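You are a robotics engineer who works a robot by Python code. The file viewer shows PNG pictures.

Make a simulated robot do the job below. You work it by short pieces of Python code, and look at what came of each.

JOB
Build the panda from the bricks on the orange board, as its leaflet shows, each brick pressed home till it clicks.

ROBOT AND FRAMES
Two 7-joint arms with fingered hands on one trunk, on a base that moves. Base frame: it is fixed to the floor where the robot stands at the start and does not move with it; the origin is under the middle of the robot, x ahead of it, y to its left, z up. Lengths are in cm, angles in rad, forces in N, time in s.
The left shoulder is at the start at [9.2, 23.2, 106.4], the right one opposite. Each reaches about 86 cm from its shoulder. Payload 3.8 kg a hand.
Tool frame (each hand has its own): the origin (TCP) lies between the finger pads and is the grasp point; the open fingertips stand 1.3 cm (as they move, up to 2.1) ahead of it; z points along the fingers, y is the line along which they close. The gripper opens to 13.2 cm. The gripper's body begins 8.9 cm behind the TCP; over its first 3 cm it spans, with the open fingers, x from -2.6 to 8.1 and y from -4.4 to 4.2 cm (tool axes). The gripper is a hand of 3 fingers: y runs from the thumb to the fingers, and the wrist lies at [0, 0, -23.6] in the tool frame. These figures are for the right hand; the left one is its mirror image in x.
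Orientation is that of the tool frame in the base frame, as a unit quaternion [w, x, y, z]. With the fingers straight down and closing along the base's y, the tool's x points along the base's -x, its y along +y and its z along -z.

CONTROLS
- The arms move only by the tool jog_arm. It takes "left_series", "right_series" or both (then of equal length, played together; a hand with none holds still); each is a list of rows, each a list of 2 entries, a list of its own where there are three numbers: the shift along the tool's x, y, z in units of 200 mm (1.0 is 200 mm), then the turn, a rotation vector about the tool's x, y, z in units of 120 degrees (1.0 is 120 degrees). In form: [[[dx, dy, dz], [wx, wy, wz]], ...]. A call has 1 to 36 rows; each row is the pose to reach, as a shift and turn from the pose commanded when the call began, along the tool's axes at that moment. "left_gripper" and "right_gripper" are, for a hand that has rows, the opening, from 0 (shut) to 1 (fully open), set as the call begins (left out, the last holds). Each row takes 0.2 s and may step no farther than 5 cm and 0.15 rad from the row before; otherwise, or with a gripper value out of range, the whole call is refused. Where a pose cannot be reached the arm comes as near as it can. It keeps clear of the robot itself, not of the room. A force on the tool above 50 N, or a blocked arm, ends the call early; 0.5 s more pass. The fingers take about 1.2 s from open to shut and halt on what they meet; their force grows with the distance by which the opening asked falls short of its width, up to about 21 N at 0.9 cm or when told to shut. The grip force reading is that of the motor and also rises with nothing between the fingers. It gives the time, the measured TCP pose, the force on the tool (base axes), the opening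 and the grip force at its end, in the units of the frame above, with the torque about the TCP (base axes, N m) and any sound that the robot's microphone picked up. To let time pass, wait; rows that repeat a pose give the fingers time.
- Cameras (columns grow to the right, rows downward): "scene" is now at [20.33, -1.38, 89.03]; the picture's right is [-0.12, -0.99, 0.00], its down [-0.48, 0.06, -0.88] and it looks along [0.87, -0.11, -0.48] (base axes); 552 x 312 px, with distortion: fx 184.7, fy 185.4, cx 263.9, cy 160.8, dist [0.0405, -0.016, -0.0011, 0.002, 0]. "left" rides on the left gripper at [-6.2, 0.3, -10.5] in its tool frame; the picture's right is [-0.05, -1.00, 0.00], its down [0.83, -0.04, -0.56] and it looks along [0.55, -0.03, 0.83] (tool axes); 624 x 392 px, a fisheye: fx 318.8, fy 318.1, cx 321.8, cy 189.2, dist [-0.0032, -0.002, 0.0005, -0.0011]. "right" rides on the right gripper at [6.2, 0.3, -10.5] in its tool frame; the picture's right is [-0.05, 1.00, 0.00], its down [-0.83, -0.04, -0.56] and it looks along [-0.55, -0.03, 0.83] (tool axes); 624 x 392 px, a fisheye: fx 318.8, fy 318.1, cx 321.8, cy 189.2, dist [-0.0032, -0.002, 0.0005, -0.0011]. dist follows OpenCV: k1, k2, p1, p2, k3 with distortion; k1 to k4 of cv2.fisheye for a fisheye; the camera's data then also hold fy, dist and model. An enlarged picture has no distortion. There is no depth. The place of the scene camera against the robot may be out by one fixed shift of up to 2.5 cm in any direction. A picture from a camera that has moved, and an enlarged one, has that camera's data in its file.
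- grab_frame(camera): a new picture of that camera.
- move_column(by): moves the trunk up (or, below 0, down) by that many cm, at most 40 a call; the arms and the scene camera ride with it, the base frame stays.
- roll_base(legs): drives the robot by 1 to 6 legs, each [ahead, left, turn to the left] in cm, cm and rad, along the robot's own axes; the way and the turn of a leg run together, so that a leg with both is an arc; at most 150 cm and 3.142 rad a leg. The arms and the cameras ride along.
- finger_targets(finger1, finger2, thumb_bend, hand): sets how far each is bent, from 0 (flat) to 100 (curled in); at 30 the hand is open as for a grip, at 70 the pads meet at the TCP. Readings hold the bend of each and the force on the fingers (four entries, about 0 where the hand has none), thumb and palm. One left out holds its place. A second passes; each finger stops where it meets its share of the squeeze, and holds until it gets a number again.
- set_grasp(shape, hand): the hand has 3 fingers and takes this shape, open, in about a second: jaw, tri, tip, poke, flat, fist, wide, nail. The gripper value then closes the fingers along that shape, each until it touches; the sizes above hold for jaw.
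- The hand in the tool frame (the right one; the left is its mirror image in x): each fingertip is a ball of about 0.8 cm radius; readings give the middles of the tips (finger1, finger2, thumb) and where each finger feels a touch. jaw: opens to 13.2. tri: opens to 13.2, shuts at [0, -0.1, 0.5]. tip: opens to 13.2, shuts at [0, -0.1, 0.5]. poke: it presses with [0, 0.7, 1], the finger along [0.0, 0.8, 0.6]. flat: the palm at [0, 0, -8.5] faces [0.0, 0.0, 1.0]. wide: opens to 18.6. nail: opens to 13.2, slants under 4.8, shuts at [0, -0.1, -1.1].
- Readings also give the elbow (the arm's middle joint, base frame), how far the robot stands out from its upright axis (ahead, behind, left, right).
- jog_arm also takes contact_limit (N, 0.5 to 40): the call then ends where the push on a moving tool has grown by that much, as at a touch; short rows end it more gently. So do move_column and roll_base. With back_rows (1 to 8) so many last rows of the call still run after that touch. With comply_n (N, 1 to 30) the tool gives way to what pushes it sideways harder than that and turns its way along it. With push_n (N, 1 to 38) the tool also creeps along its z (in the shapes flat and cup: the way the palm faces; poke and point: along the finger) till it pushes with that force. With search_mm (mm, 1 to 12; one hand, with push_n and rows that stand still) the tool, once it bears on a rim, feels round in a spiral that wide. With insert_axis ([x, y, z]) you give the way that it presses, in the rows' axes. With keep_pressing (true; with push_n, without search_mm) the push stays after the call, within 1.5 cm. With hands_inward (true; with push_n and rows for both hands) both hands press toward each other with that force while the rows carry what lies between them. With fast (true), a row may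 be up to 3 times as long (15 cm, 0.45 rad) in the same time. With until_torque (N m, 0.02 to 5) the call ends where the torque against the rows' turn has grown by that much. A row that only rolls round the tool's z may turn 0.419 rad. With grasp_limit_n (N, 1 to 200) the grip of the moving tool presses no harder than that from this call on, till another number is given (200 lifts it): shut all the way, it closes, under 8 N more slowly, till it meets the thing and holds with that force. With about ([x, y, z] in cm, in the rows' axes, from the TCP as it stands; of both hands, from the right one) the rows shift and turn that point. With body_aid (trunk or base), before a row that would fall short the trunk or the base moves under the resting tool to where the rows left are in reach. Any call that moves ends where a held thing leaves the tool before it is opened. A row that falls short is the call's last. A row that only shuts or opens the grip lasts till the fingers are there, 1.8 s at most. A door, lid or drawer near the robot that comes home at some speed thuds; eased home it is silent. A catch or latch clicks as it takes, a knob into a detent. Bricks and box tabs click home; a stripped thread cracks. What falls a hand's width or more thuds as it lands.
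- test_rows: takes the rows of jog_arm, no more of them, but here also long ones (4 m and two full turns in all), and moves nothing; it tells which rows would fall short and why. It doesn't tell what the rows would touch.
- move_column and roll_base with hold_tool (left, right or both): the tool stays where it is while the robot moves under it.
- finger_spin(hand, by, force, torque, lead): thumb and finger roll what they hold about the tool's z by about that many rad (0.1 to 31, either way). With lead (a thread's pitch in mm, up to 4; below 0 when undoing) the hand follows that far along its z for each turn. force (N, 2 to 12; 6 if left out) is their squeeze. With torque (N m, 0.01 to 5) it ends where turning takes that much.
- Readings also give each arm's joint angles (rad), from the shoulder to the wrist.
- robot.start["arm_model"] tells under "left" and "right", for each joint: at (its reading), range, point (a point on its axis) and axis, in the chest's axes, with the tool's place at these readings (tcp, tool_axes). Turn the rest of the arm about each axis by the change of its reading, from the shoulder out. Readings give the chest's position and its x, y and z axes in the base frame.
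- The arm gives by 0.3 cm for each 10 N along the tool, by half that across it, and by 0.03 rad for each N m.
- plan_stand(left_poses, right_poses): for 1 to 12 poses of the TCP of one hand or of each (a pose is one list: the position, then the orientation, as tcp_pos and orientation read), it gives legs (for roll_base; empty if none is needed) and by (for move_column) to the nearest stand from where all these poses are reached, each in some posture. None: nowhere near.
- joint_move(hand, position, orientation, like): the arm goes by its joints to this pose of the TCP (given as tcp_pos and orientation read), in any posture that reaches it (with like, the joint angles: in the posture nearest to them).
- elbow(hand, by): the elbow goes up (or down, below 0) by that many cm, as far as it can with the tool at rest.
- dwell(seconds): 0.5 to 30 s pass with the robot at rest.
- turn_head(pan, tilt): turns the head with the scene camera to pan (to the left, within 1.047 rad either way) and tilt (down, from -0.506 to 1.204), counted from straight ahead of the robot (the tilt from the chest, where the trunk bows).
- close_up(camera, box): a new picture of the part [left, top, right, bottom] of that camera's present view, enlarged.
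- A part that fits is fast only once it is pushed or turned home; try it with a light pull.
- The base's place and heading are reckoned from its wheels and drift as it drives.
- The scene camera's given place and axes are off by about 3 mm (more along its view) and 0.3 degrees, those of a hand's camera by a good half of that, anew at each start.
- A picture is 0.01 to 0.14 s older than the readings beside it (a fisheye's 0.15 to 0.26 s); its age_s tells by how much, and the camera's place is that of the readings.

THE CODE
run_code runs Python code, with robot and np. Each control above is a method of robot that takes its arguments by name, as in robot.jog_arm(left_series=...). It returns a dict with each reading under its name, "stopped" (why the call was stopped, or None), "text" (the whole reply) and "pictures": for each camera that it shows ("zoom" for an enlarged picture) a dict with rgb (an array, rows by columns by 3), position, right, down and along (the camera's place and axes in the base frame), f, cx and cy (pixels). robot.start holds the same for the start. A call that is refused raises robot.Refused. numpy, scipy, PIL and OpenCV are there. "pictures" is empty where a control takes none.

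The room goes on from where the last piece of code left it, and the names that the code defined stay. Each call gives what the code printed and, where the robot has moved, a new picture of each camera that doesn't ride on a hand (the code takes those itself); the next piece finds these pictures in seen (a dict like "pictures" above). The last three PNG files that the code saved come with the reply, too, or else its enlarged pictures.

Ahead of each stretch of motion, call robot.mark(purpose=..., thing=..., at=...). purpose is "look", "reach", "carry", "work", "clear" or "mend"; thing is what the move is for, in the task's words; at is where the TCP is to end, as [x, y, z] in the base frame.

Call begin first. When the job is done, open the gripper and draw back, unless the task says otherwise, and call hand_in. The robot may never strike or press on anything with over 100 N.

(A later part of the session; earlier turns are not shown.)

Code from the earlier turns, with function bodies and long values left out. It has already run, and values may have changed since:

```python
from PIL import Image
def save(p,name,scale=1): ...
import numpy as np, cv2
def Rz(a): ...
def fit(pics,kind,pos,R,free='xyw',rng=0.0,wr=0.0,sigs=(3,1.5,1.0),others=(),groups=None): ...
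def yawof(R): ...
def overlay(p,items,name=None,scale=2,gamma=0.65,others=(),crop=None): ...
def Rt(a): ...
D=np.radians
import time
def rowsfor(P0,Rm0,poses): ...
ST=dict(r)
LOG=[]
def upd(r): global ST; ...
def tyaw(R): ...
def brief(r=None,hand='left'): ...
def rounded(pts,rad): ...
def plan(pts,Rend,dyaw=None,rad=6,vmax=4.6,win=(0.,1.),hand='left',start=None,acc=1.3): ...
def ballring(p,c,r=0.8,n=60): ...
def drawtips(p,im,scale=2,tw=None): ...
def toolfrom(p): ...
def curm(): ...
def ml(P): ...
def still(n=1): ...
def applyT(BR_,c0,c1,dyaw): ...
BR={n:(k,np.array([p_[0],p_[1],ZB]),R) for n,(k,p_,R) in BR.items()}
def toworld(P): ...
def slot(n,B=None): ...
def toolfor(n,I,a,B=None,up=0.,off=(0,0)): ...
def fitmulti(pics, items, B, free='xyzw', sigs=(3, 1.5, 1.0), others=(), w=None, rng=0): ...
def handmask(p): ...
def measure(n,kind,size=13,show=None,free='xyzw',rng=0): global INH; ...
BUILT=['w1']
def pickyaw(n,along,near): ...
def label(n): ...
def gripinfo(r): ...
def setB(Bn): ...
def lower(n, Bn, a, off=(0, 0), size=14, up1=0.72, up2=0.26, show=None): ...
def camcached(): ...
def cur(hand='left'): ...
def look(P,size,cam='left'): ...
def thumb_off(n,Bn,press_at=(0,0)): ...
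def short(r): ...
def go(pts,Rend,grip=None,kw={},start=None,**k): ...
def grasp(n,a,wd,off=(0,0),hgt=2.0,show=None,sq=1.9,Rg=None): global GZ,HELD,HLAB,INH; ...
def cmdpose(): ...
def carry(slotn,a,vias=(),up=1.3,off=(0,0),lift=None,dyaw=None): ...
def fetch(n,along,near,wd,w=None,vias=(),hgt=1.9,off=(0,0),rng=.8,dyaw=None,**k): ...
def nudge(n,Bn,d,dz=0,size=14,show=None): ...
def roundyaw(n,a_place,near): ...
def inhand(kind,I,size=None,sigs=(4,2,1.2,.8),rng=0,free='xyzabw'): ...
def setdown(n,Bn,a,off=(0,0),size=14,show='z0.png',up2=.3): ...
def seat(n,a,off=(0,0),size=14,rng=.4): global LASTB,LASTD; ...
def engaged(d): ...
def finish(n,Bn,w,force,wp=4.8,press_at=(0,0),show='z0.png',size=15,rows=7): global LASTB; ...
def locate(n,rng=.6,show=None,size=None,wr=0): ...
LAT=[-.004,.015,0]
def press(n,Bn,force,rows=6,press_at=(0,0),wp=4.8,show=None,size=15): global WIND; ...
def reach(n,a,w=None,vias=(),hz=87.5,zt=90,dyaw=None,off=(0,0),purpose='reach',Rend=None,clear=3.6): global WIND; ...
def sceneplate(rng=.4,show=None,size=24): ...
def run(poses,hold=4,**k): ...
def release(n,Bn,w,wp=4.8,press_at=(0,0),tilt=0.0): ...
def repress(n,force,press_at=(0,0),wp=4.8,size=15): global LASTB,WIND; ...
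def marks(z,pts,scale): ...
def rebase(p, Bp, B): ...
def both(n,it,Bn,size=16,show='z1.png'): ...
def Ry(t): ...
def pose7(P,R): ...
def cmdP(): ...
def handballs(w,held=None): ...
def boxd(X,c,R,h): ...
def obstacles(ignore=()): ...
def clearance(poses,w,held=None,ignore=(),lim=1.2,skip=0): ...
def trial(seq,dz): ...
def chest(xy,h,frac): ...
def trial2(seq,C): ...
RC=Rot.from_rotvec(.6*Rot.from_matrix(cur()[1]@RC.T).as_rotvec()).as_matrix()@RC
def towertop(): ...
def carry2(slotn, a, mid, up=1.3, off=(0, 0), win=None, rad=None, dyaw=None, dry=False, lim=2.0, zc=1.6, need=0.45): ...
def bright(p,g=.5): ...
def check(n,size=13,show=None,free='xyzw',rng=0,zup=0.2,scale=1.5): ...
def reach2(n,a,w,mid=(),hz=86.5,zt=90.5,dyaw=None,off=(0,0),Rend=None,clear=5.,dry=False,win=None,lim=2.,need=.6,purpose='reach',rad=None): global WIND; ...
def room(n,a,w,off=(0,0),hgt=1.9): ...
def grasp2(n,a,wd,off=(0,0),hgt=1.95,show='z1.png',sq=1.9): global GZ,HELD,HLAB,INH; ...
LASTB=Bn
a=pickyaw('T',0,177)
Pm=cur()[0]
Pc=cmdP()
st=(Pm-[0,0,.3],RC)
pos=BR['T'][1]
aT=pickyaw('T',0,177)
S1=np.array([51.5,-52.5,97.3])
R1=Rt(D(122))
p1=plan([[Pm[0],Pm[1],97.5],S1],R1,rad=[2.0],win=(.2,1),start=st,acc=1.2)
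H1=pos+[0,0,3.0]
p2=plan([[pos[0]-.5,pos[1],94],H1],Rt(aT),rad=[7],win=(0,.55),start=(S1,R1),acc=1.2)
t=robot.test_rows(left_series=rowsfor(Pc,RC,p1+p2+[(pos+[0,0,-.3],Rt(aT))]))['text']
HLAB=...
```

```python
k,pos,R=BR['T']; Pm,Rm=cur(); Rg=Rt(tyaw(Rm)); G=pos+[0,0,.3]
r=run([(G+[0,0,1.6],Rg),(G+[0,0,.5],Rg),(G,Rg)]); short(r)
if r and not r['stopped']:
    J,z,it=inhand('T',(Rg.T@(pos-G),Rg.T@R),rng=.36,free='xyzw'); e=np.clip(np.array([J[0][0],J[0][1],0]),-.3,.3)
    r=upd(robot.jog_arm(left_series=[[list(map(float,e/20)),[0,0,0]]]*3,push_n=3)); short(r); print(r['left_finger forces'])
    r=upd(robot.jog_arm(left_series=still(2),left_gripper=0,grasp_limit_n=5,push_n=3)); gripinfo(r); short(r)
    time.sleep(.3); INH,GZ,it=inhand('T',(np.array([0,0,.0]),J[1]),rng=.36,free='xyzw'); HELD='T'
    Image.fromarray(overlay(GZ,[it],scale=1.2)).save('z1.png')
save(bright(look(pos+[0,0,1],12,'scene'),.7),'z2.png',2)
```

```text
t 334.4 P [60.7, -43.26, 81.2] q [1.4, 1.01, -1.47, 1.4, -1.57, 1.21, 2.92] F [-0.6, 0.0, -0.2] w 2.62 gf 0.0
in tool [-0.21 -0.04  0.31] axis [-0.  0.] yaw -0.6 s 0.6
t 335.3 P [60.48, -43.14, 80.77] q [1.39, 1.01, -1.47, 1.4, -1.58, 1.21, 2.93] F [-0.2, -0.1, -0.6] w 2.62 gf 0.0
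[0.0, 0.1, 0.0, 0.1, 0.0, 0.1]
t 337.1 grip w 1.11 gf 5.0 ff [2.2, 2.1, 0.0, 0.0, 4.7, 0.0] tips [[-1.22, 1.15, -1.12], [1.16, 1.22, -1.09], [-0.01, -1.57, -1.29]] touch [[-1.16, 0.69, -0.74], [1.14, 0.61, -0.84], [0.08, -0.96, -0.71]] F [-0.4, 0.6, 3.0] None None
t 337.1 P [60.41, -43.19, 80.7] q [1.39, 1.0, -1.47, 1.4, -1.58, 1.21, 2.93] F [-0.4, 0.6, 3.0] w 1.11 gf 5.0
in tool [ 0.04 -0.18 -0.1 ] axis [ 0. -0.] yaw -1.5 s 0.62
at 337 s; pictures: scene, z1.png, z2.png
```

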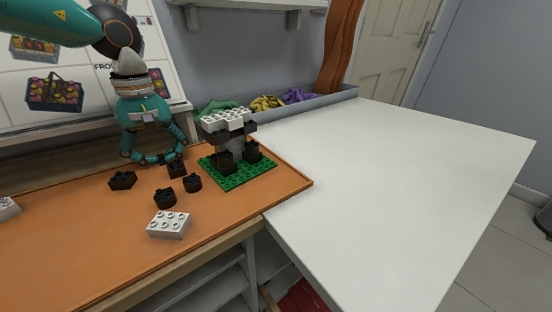

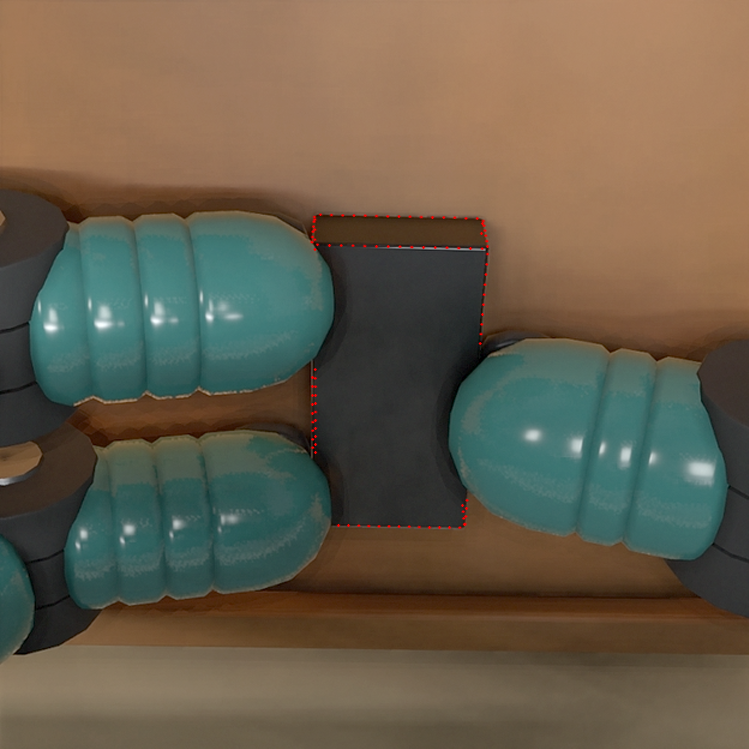

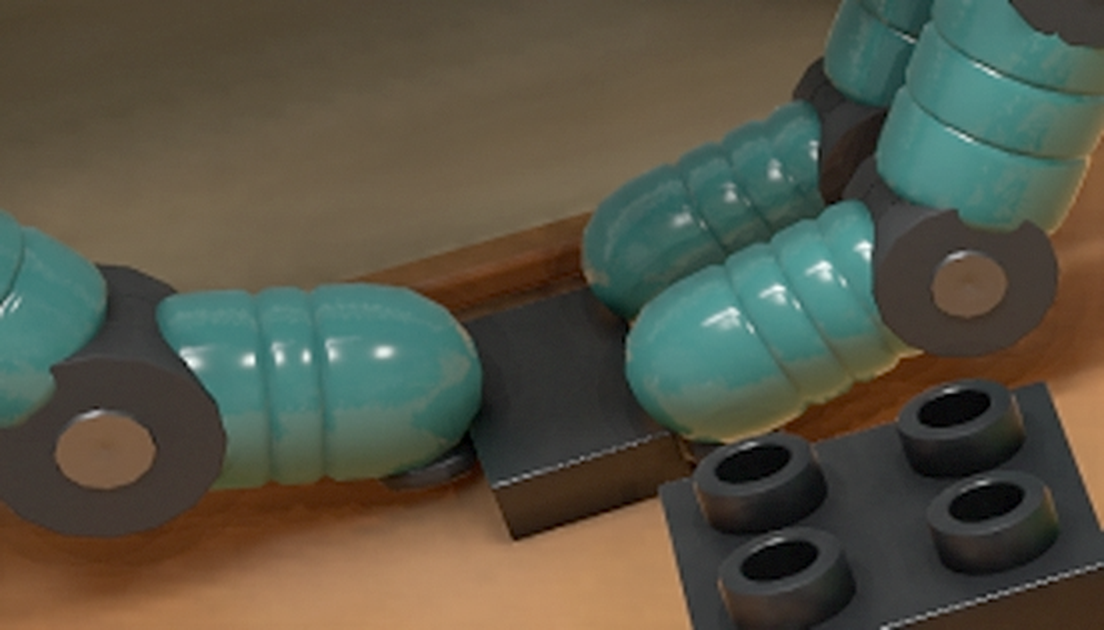

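```python
del BR['T']
def handballs_nail(w,held=None):
    C,r,nm=handballs_jaw(w,held); C=C.copy()
    for i,n_ in enumerate(nm):
        if n_ in('tip','dip','mid'): C[i,2]-={'tip':1.4,'dip':.7,'mid':.4}[n_]; C[i,1]+=np.sign(C[i,1])*{'tip':.1,'dip':.7,'mid':.4}[n_]
    return C,r,nm
handballs_jaw=handballs; handballs=handballs_nail
INH=(INH[0]+[0,0,.15],INH[1])
Pt,Rtg=toolfor('nose',INH,D(94),up=1.3); st=cmdpose(); Pm=st[0]
lift=[(Pm+[0,0,z],RC) for z in(.4,1.0,1.8)]
pts=[[Pm[0]-.6,Pm[1],94.5],[Pt[0],Pt[1],95],Pt]
poses=lift+plan(pts,Rtg,rad=[7,2],win=(.25,.9),acc=.9,vmax=3.6,start=lift[-1])
c=clearance(poses,1.6,held=('T',INH),lim=2.5,skip=2); print(np.round(Pt,2))
if c>.5:
    robot.mark(purpose='carry',thing=HLAB,at=ml(Pt-[0,0,1.3]))
    r=run(poses,start=st); gripinfo(r); short(r); time.sleep(.3)
    Bn,it,d=measure('nose','T',size=18,show='z0.png',rng=.4); LASTB=Bn
    B6,it2,d2=both('nose',it,Bn,size=18)
    save(bright(look(slot('nose')[1]+[.5,0,1],12,'scene'),.7),'z2.png',2)
```

```text
rows 20 close: [('shelf', 'prox', np.float64(2.0), 2.23), ('cheekL', 'held', np.float64(19.0), 0.85), ('snout', 'held', np.float64(19.0), 0.85), ('cheekR', 'held', np.float64(19.0), 0.85)]
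[ 48.87 -56.11  92.91]
t 342.0 grip w 0.77 gf 4.8 ff [2.4, 2.4, 0.0, 0.1, 4.9, 0.0] tips [[-1.18, 1.07, -1.13], [1.23, 1.12, -1.08], [-0.03, -1.47, -1.09]] touch [[-1.13, 0.63, -0.43], [1.31, 0.57, -0.44], [-0.04, -0.98, -0.35]] F [-0.1, 0.9, 0.6] None None
t 342.0 P [48.85, -55.84, 92.73] q [1.66, 0.76, -1.39, 1.46, -1.52, 1.45, 1.8] F [-0.1, 0.9, 0.6] w 0.77 gf 4.8
in tool [ 0.04 -0.23  0.15] axis [ 0.006 -0.049] yaw -0.5 s 0.58
plate [ 49.86 -56.11  80.62] 4.33 s 0.56 | brick-slot [0.054 0.315 0.927] yaw -1.09 tilt [ 0.046 -0.007]
both: s 0.56 0.46 0.43 hand only [0.065 0.307 0.838] | brick-slot [0.067 0.275 0.787] yaw -1.16 tilt [ 0.044 -0.011] base tilt [0.005 0.001]
at 342 s; pictures: scene, z0.png, z1.png, z2.png
```

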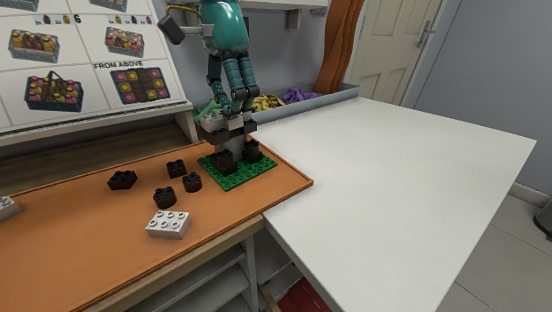

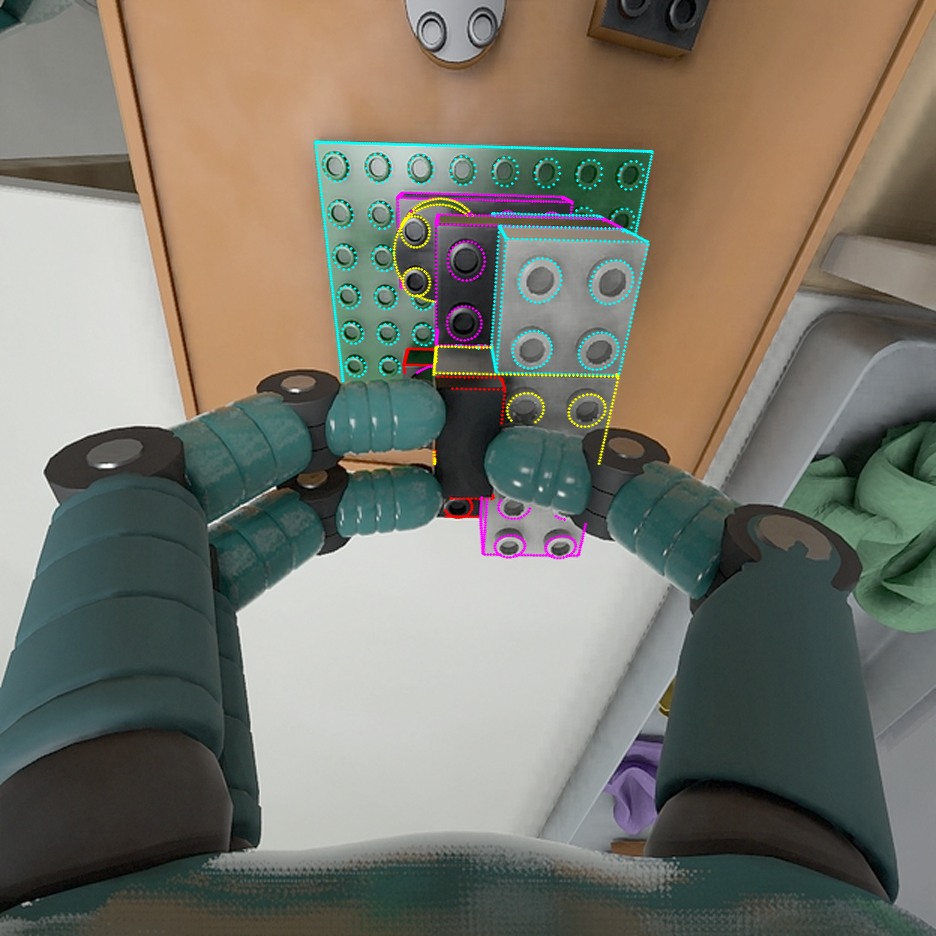

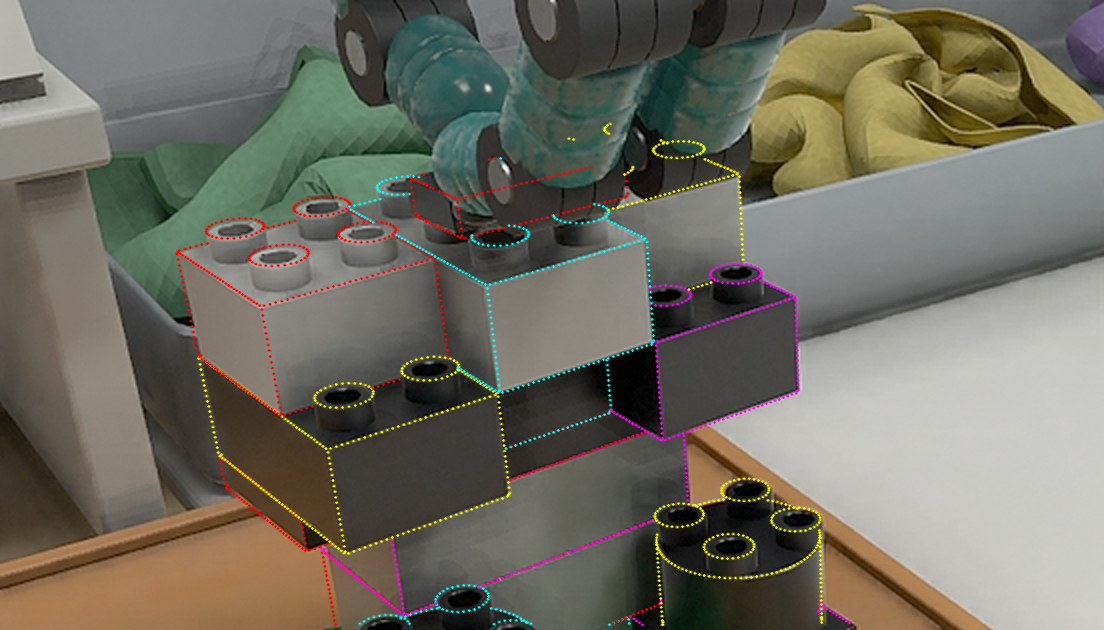

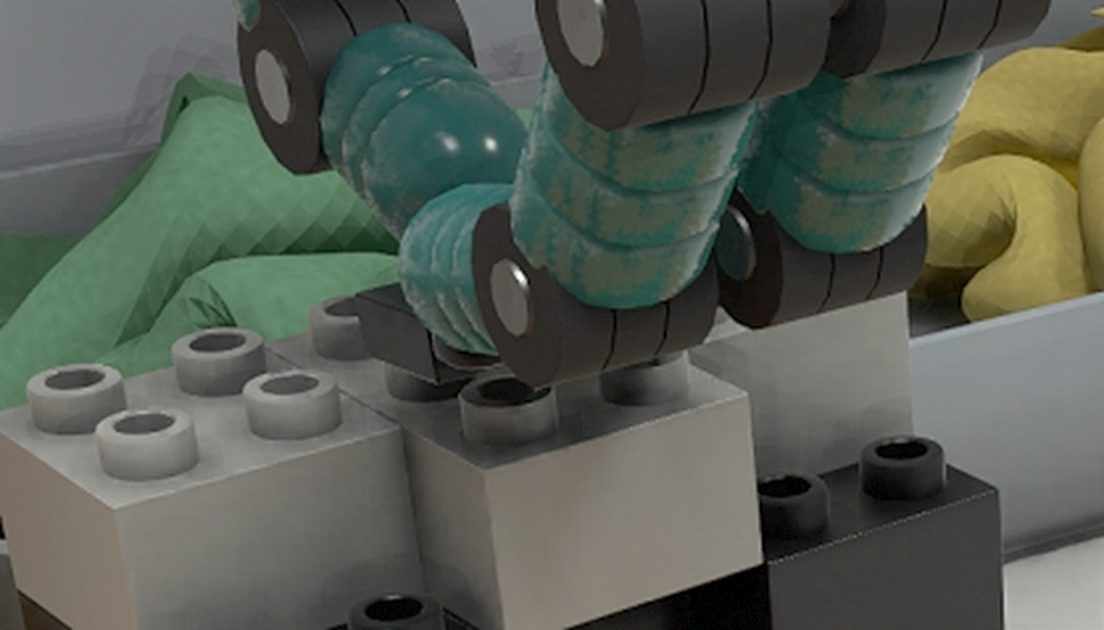

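```python
Pm,Rm=cur(); INH=(Rm.T@(it2[1]-Pm),Rm.T@it2[2]); print(np.round(INH[0],2))
P2,R2=toolfor('nose',INH,D(94),B=B6,up=0)
r=run([(P2+[0,0,.8],R2),(P2+[0,0,.7],R2),(P2+[0,0,.5],R2),(P2+[0,0,.33],R2)]); gripinfo(r); print(r.get('left_mean force'))
setB(Bn); Bn,it,d=measure('nose','T',size=18,show='z0.png',rng=.2); LASTB=Bn
B6,it2,d2=both('nose',it,Bn,size=18)
save(bright(look(slot('nose')[1]+[.5,0,1],12,'scene'),.7),'z2.png',2)
save(bright(look(slot('nose')[1]+[.3,0,.5],6),.6),'z0.png',1.3)
```

```text
[ 0.07 -0.23  0.2 ]
t 343.7 grip w 0.74 gf 5.0 ff [3.2, 2.3, 0.0, 0.0, 5.5, 0.0] tips [[-1.15, 1.22, -1.05], [1.23, 1.17, -0.97], [0.03, -1.55, -1.28]] touch [[-1.14, 0.68, -0.43], [1.31, 0.61, -0.45], [-0.12, -0.83, -0.29]] F [0.1, -0.1, 2.0] None None
[0.0, -0.46, 2.04]
in tool [ 0.01 -0.16  0.13] axis [0.019 0.01 ] yaw -0.1 s 0.59
plate [ 49.8  -56.1   80.78] 4.24 s 0.55 | brick-slot [-0.126 -0.125  0.427] yaw -0.0 tilt [-0.051 -0.015]
both: s 0.54 0.45 0.45 hand only [-0.14  -0.112  0.445] | brick-slot [-0.177 -0.09   0.492] yaw -0.13 tilt [-0.    -0.005] base tilt [ 0.004 -0.001]
at 344 s; pictures: scene, z1.png, z2.png, z0.png
```

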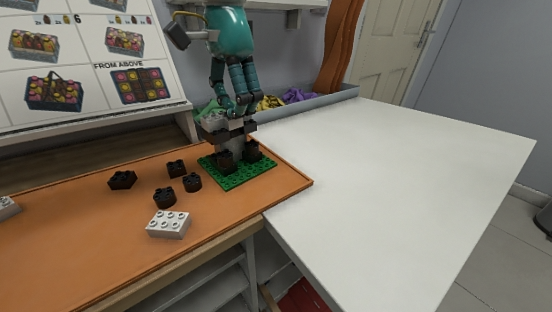

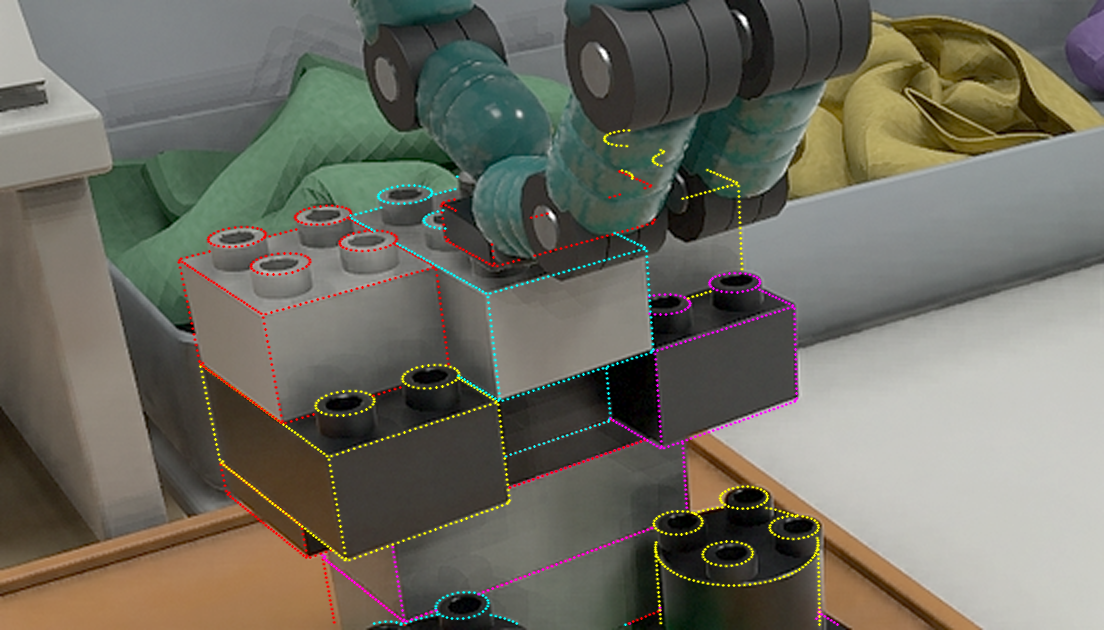

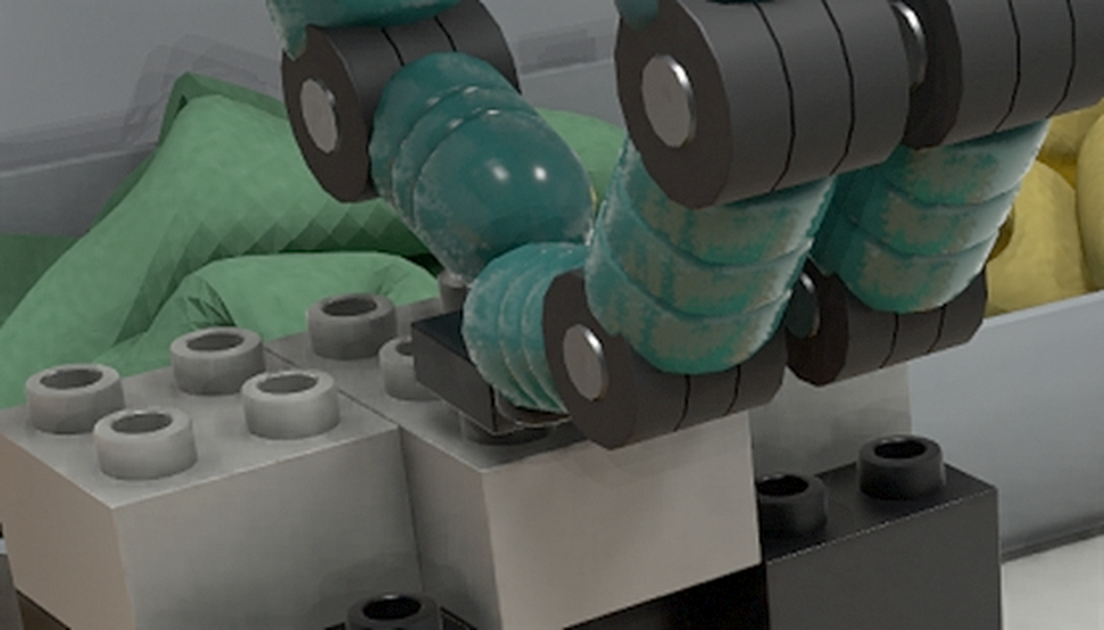

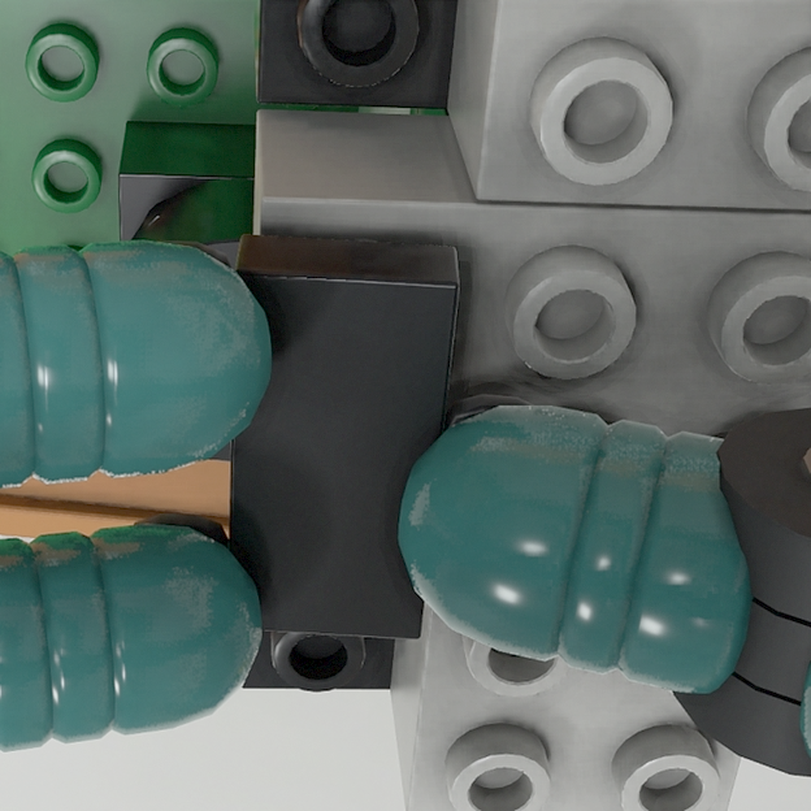

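```python
def localfit(n,Bn,it,near,size=9,zs=(None,)):
    # the pose of the piece against its built neighbours, all in one close-up
    k=it[0]; z=handmask(look(slot(n,Bn)[1]+[.8,0,.3],size))
    Bl,s=fitmulti([z],[slot(m,Bn) for m in near],Bn,others=[it]+[slot(m,Bn) for m in BUILT if m not in near],free='xyzw',sigs=(2,1.2,.8))
    _,ps,Rs=slot(n,Bl); oth=[slot(m,Bl) for m in BUILT]; out=[]
    for zz in zs:
        p0=it[1].copy()
        if zz is not None: p0[2]=ps[2]+zz
        a=fit([z],k,p0,Rz(yawof(it[2])),free='xyw' if zz is not None else 'xyzw',sigs=(3,1.5,.8),others=oth,rng=.24)
        d=Bl[2].T@(a[0]-ps); out.append(d); print('local s',round(s,2),round(a[2],2),'d',np.round(d,3),'yaw',round(np.degrees((yawof(a[1])-yawof(Rs)+np.pi/4)%(np.pi/2)-np.pi/4),2))
    Image.fromarray(overlay(bright(z,.7),[(k,a[0],a[1])]+[slot(m,Bl) for m in near],scale=1.4)).save('z0.png')
    return Bl,out
Bl,out=localfit('nose',Bn,it,['snout','cheekL','cheekR','armL'],zs=(None,.45))
```

```text
local s 0.48 0.56 d [-0.173 -0.126  0.426] yaw -0.17
local s 0.48 0.55 d [-0.177 -0.113  0.45 ] yaw -0.1
at 344 s; pictures: z0.png
```

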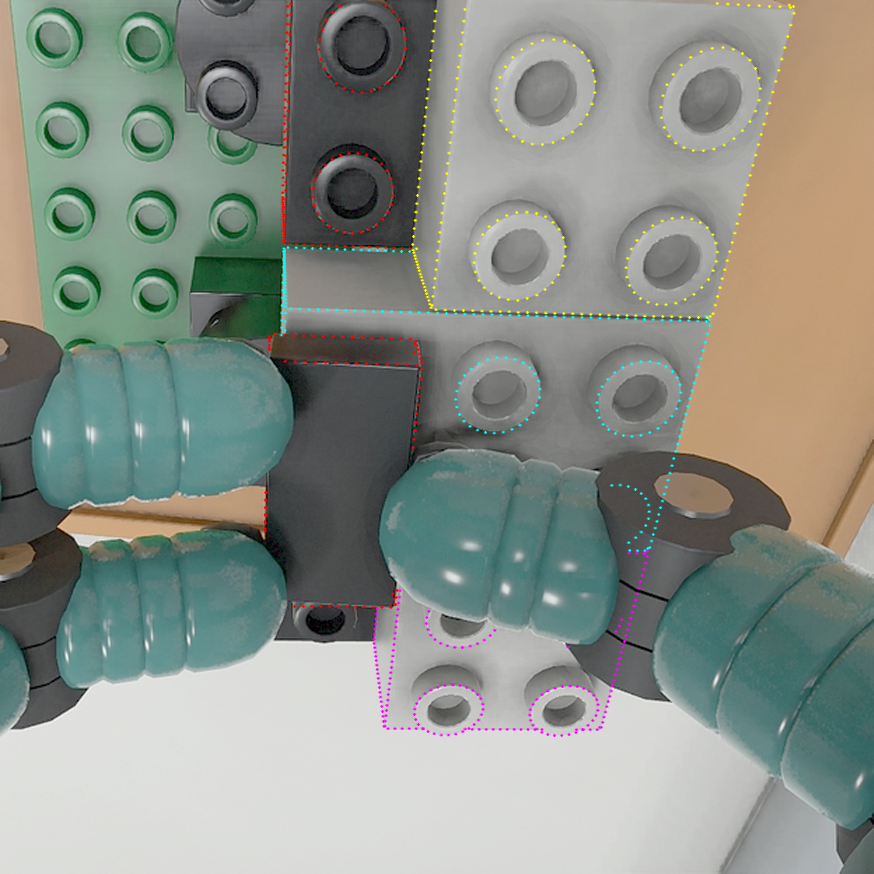

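```python
Pm,Rm=cur(); dv=Bn[2]@np.array([.165,.11,0])
r=run([(Pm+dv*.5+[0,0,.12],Rm),(Pm+dv+[0,0,.12],Rm),(Pm+dv+[0,0,.03],Rm),(Pm+dv+[0,0,-.08],Rm)],test=False); gripinfo(r); print(r.get('left_mean force'))
setB(Bn); Bn,it,d=measure('nose','T',size=18,rng=.2); LASTB=Bn
B6,it2,d2=both('nose',it,Bn,size=18)
Bl,out=localfit('nose',Bn,it,['snout','cheekL','cheekR','armL'],zs=(None,.33))
save(bright(look(slot('nose')[1]+[.5,0,1],12,'scene'),.7),'z2.png',2)
```

```text
t 345.4 grip w 0.73 gf 5.1 ff [4.1, 4.6, 0.1, 0.0, 6.4, 0.0] tips [[-1.15, 1.22, -1.05], [1.23, 1.17, -0.97], [0.03, -1.55, -1.28]] touch [[-1.2, 0.69, -0.47], [1.2, 0.59, -0.41], [0.07, -0.96, -0.31]] F [-0.3, -1.5, 3.4] None None
[-1.56, -1.21, 3.78]
in tool [-0.07 -0.13 -0.01] axis [ 0.026 -0.025] yaw -0.6 s 0.64
plate [ 49.73 -56.3   80.66] 4.32 s 0.56 | brick-slot [0.02  0.173 0.572] yaw 0.37 tilt [-0.015 -0.016]
both: s 0.55 0.46 0.47 hand only [-0.004  0.179  0.581] | brick-slot [-0.009  0.148  0.543] yaw 0.4 tilt [-0.003 -0.003] base tilt [0.005 0.001]
local s 0.51 0.63 d [-0.001  0.151  0.54 ] yaw 0.51
local s 0.51 0.54 d [-0.003  0.048  0.33 ] yaw 0.82
at 345 s; pictures: scene, z1.png, z0.png, z2.png
```

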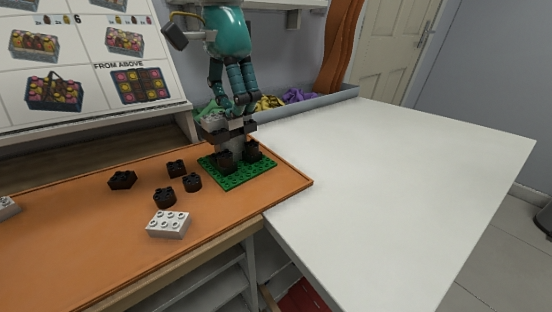

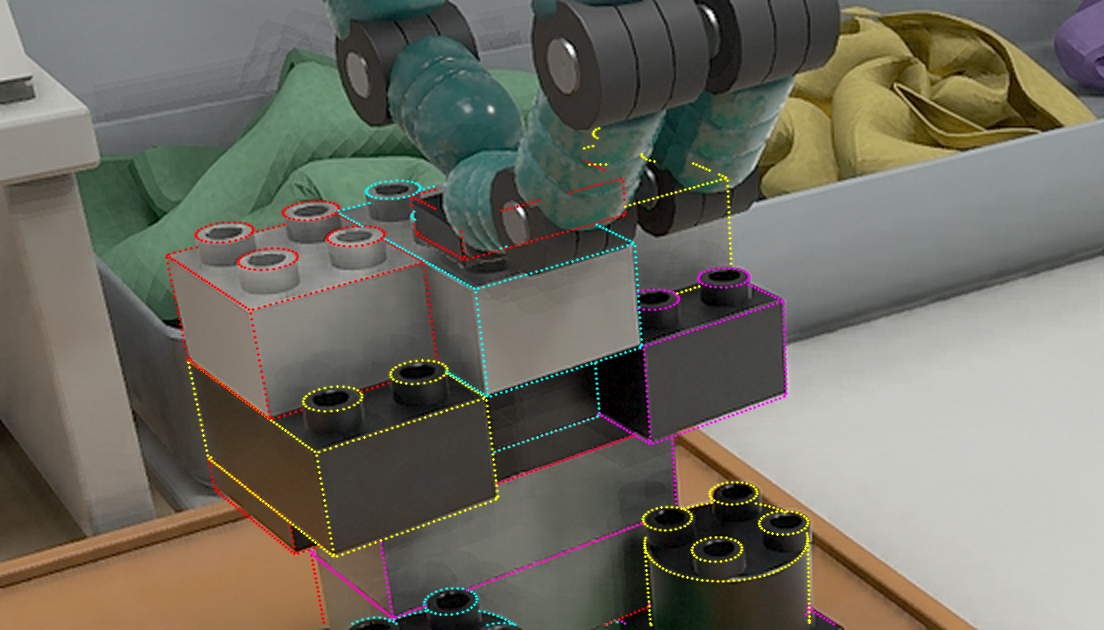

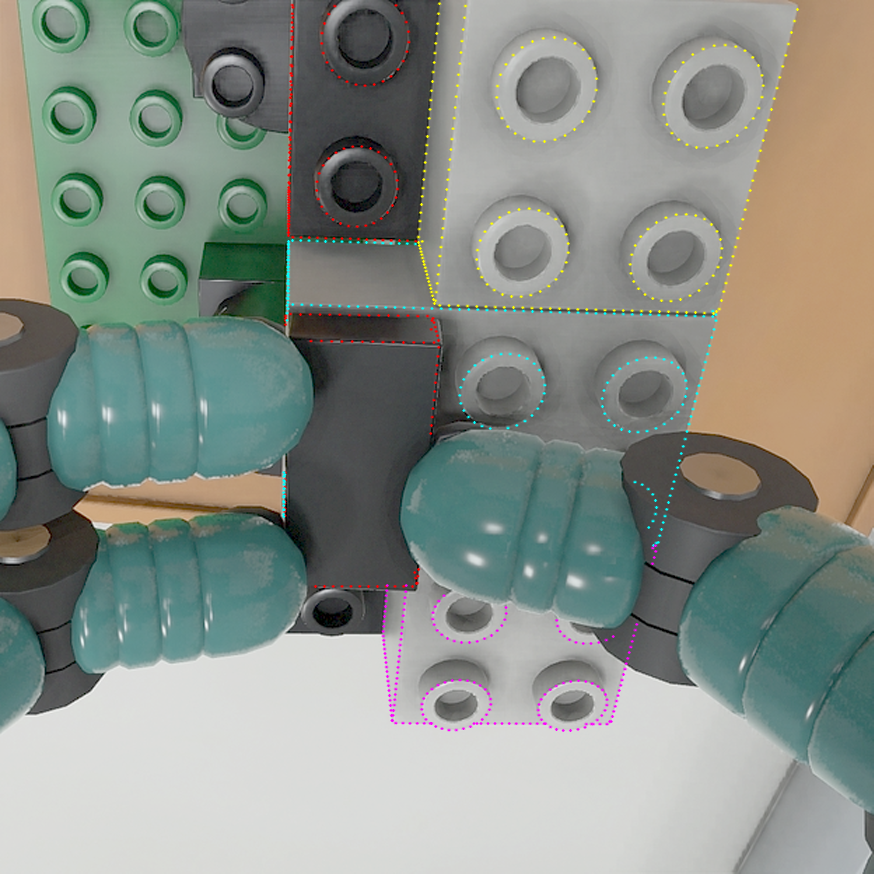

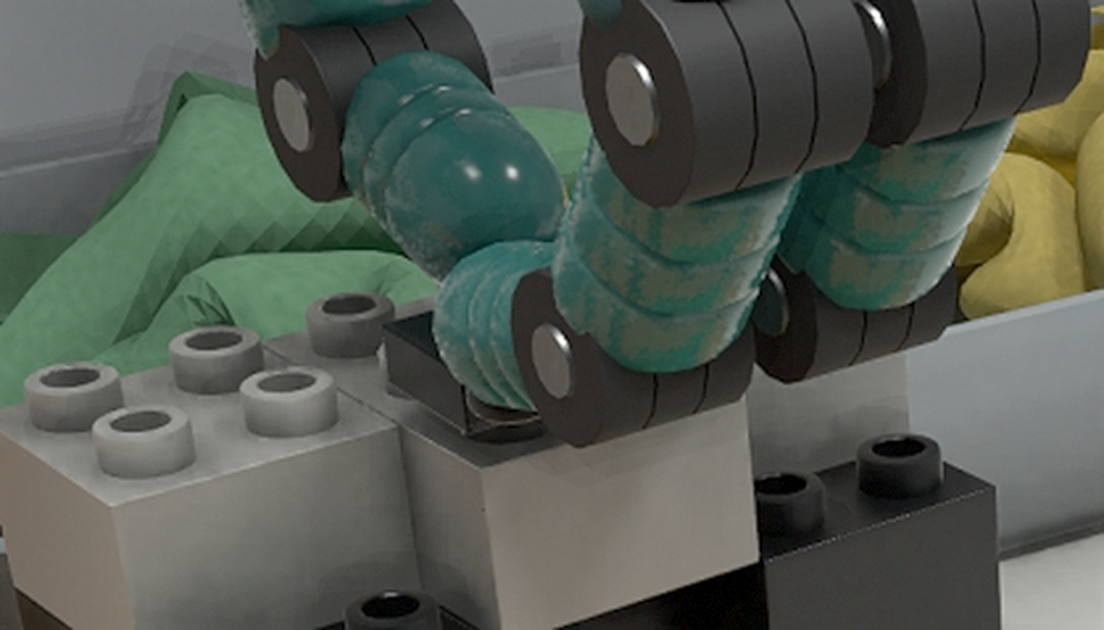

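```python
Pm,Rm=cur(); dv=Bn[2]@np.array([-.02,-.13,0])
r=run([(Pm+dv*.5+[0,0,.08],Rm),(Pm+dv+[0,0,.06],Rm),(Pm+dv+[0,0,0.0],Rm)],test=False); gripinfo(r); print(r.get('left_mean force'))
setB(Bn); Bn,it,d=measure('nose','T',size=18,rng=.2); LASTB=Bn
B6,it2,d2=both('nose',it,Bn,size=18)
Bl,out=localfit('nose',Bn,it,['snout','cheekL','cheekR','armL'],zs=(None,.33))
save(bright(look(slot('nose')[1]+[.5,0,1],12,'scene'),.7),'z2.png',2)
```

```text
t 346.9 grip w 0.73 gf 5.4 ff [3.6, 3.7, 0.0, 0.1, 5.6, 0.0] tips [[-1.15, 1.22, -1.05], [1.23, 1.17, -0.97], [0.03, -1.46, -1.1]] touch [[-1.18, 0.61, -0.32], [1.17, 0.48, -0.31], [0.05, -0.87, -0.31]] F [-1.1, -1.3, 0.5] None None
[-1.04, -0.49, 0.88]
in tool [-0.18 -0.15 -0.14] axis [ 0.051 -0.02 ] yaw 0.7 s 0.59
plate [ 49.74 -56.07  80.8 ] 4.14 s 0.56 | brick-slot [-0.005  0.187  0.646] yaw -0.77 tilt [-0.021 -0.044]
both: s 0.55 0.45 0.44 hand only [-0.013  0.197  0.64 ] | brick-slot [-0.01   0.108  0.519] yaw -0.68 tilt [-0.019 -0.024] base tilt [ 0.003 -0.   ]
local s 0.5 0.63 d [-0.028  0.026  0.418] yaw -0.21
local s 0.5 0.64 d [-0.016 -0.016  0.33 ] yaw -0.4
at 347 s; pictures: scene, z1.png, z0.png, z2.png
```

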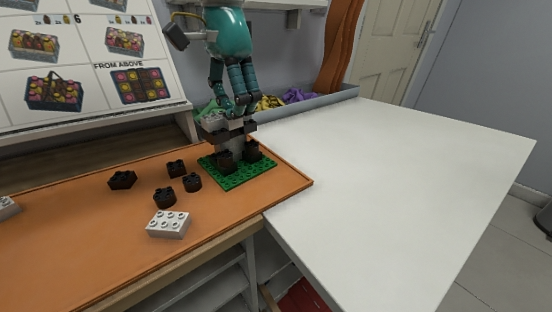

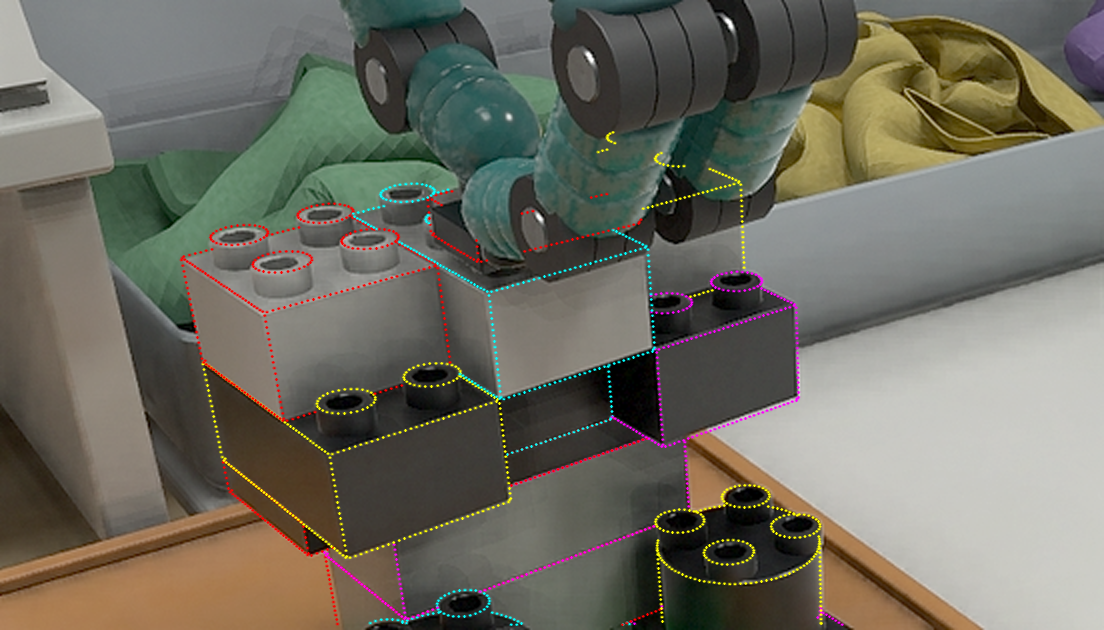

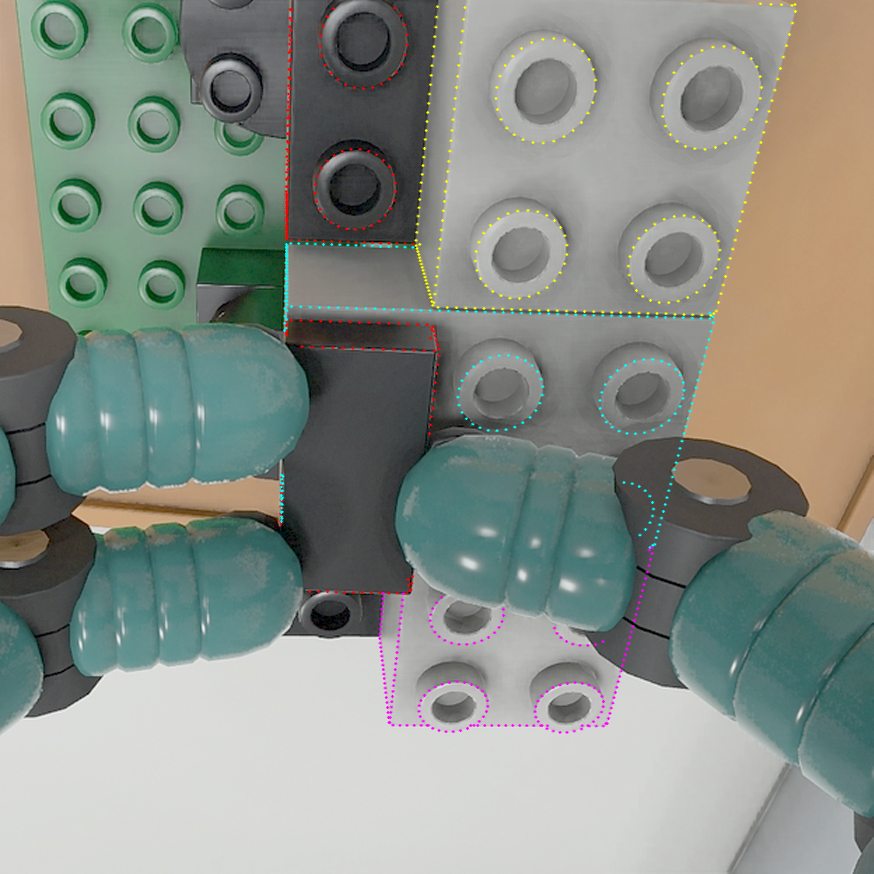

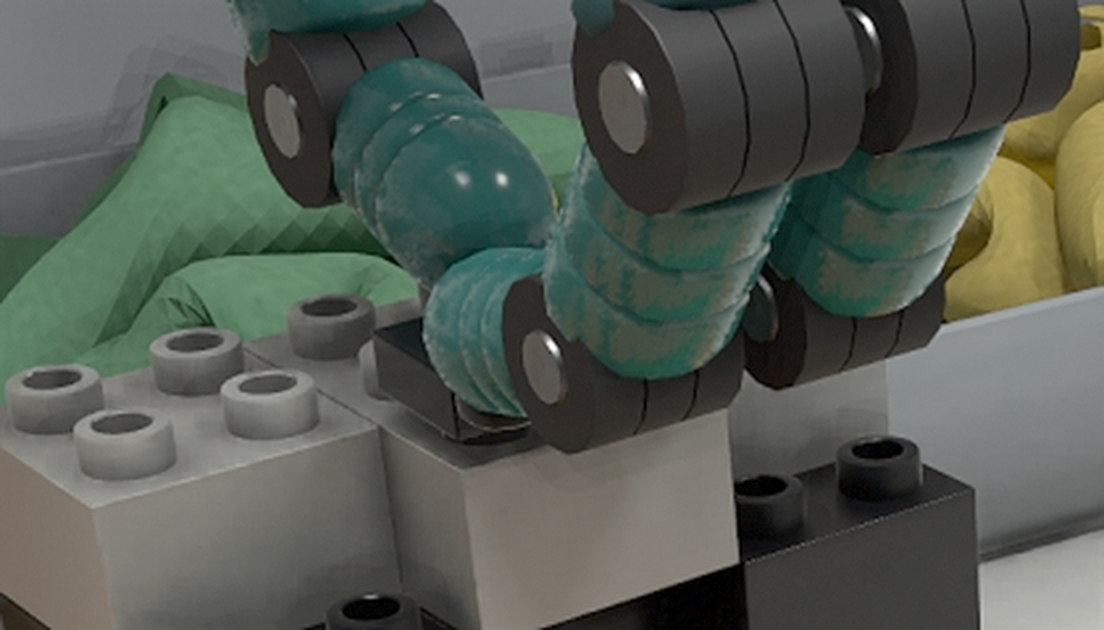

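```python
Pm,Rm=cur(); k,ps,Rs=slot('nose',Bl); Rp=Rt(tyaw(Rm)); Pp=ps+[0,0,.64+.35+.85+.45]-Rp@np.array([0,-3.45,.4]); print(np.round(Pm,2),np.round(Pp,2))
robot.mark(purpose='work',thing='press the black 1x2 tile home',at=ml(Pp-[0,0,.8]))
top=Pp+[0,0,1.0]
poses=[(Pm,Rm),(Pm+[0,0,.05],Rm),(Pm+[0,0,.5],Rm),(Pm+[0,0,1.5],Rm),((Pm+top)/2*[1,1,0]+[0,0,top[2]-.5],Rp),(top,Rp)]
r=run(poses,grip=3.0/13.2,hold=0,grasp_limit_n=200); print(r['left_width'],r['left_contact_force'])
r=upd(robot.set_grasp(shape='jaw',hand='left')); handballs=handballs_jaw
r=run([(top,Rp),(top,Rp),(top,Rp),(top-[0,0,.4],Rp),(Pp,Rp)],start=(top,Rp),grip=4.8/13.2); short(r)
setB(Bn); Bn,it,d=check('nose',size=18,zup=.17,rng=.3); LASTB=Bn
Bl,out=localfit('nose',Bn,it,['snout','cheekL','cheekR','armL'],zs=(None,.33))
save(bright(look(slot('nose')[1]+[.5,0,1],12,'scene'),.7),'z2.png',2)
Pm,Rm=cur(); print('thumb - tile',np.round(Bl[2].T@(Pm+Rm@np.array(ST['left_fingertips'][2])-slot('nose',Bl)[1]),2))
```

```text
[ 48.79 -56.13  92.18] [ 45.51 -56.37  94.39]
2.86 [0.2, 0.0, -0.1]
t 354.1 P [45.52, -56.42, 94.49] q [1.69, 0.74, -1.37, 1.53, -1.51, 1.48, 1.92] F [0.2, -0.6, 0.0] w 4.79 gf 0.0
plate [ 49.91 -56.25  80.79] 4.33 s 0.53 | brick-slot [ 0.054 -0.061  0.196] yaw -0.4 tilt [0.003 0.023] s 0.59
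local s 0.46 0.56 d [-0.063  0.033  0.403] yaw 0.1
local s 0.46 0.57 d [-0.012  0.005  0.33 ] yaw 0.48
thumb - tile [-0.18  0.04  2.2 ]
at 354 s; pictures: scene, z0.png, z2.png
```

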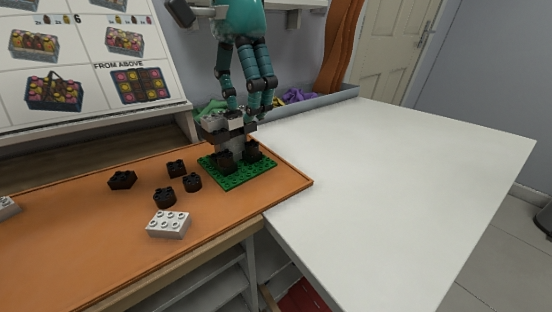

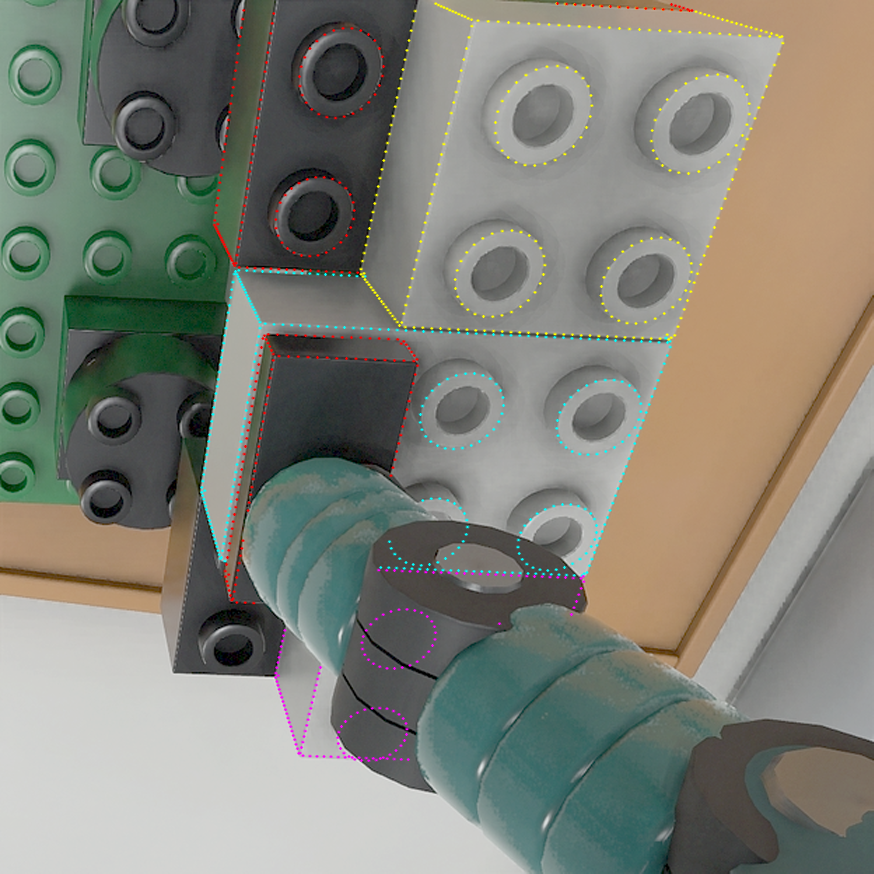

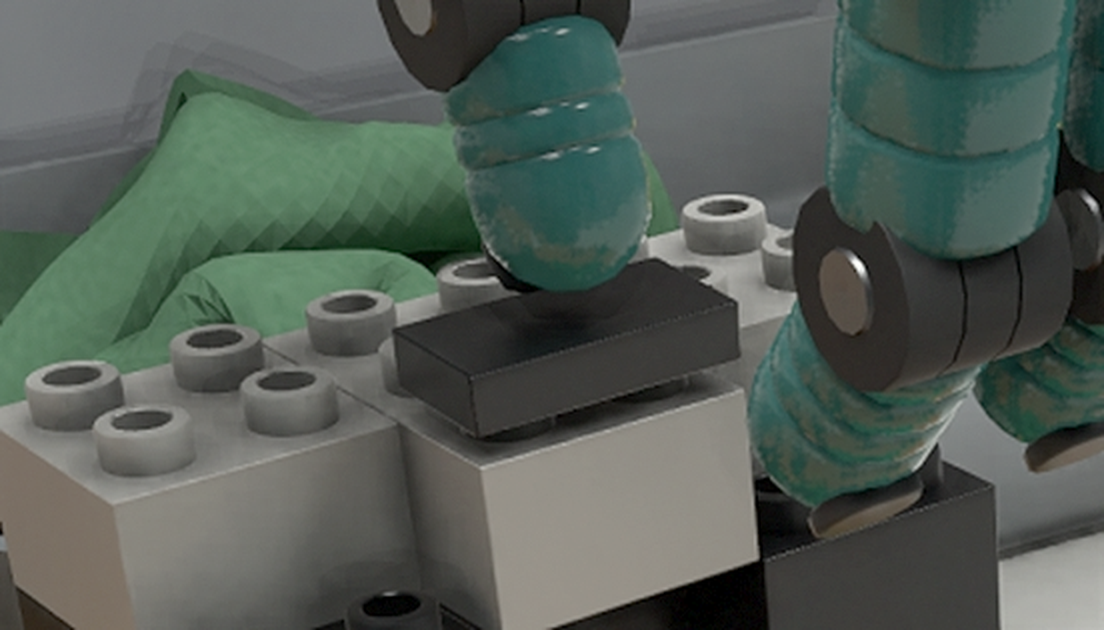

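```python
LAT0=list(LAT); LAT=[0.0,.012,0]
r,(Bn,it,d)=press('nose',Bl,15,size=18); setB(Bn); LASTB=Bn; LAT=LAT0
Bl,out=localfit('nose',Bn,it,['snout','cheekL','cheekR','armL'],zs=(None,0.))
save(bright(look(slot('nose')[1]+[.5,0,0],14,'scene'),.7),'z2.png',2)
```

```text
t 355.6 e [ 0.09 -0.03  0.  ] heard click F [-0.1, -0.2, 14.9] mean [-0.15, 0.07, 14.89] ff [0.0, 0.1, 0.1, 0.0, 15.8, 0.0] touch [None, None, [-0.2, -3.49, 1.23]] None
plate [ 49.79 -56.15  80.74] 4.15 s 0.54 | brick-slot [ 0.015 -0.057 -0.094] yaw 0.13 tilt [0. 0.] s 0.6
local s 0.47 0.58 d [-0.006 -0.025 -0.065] yaw 0.34
local s 0.47 0.59 d [-0.025 -0.014  0.   ] yaw 0.19
at 356 s; pictures: scene, z0.png, z2.png
```

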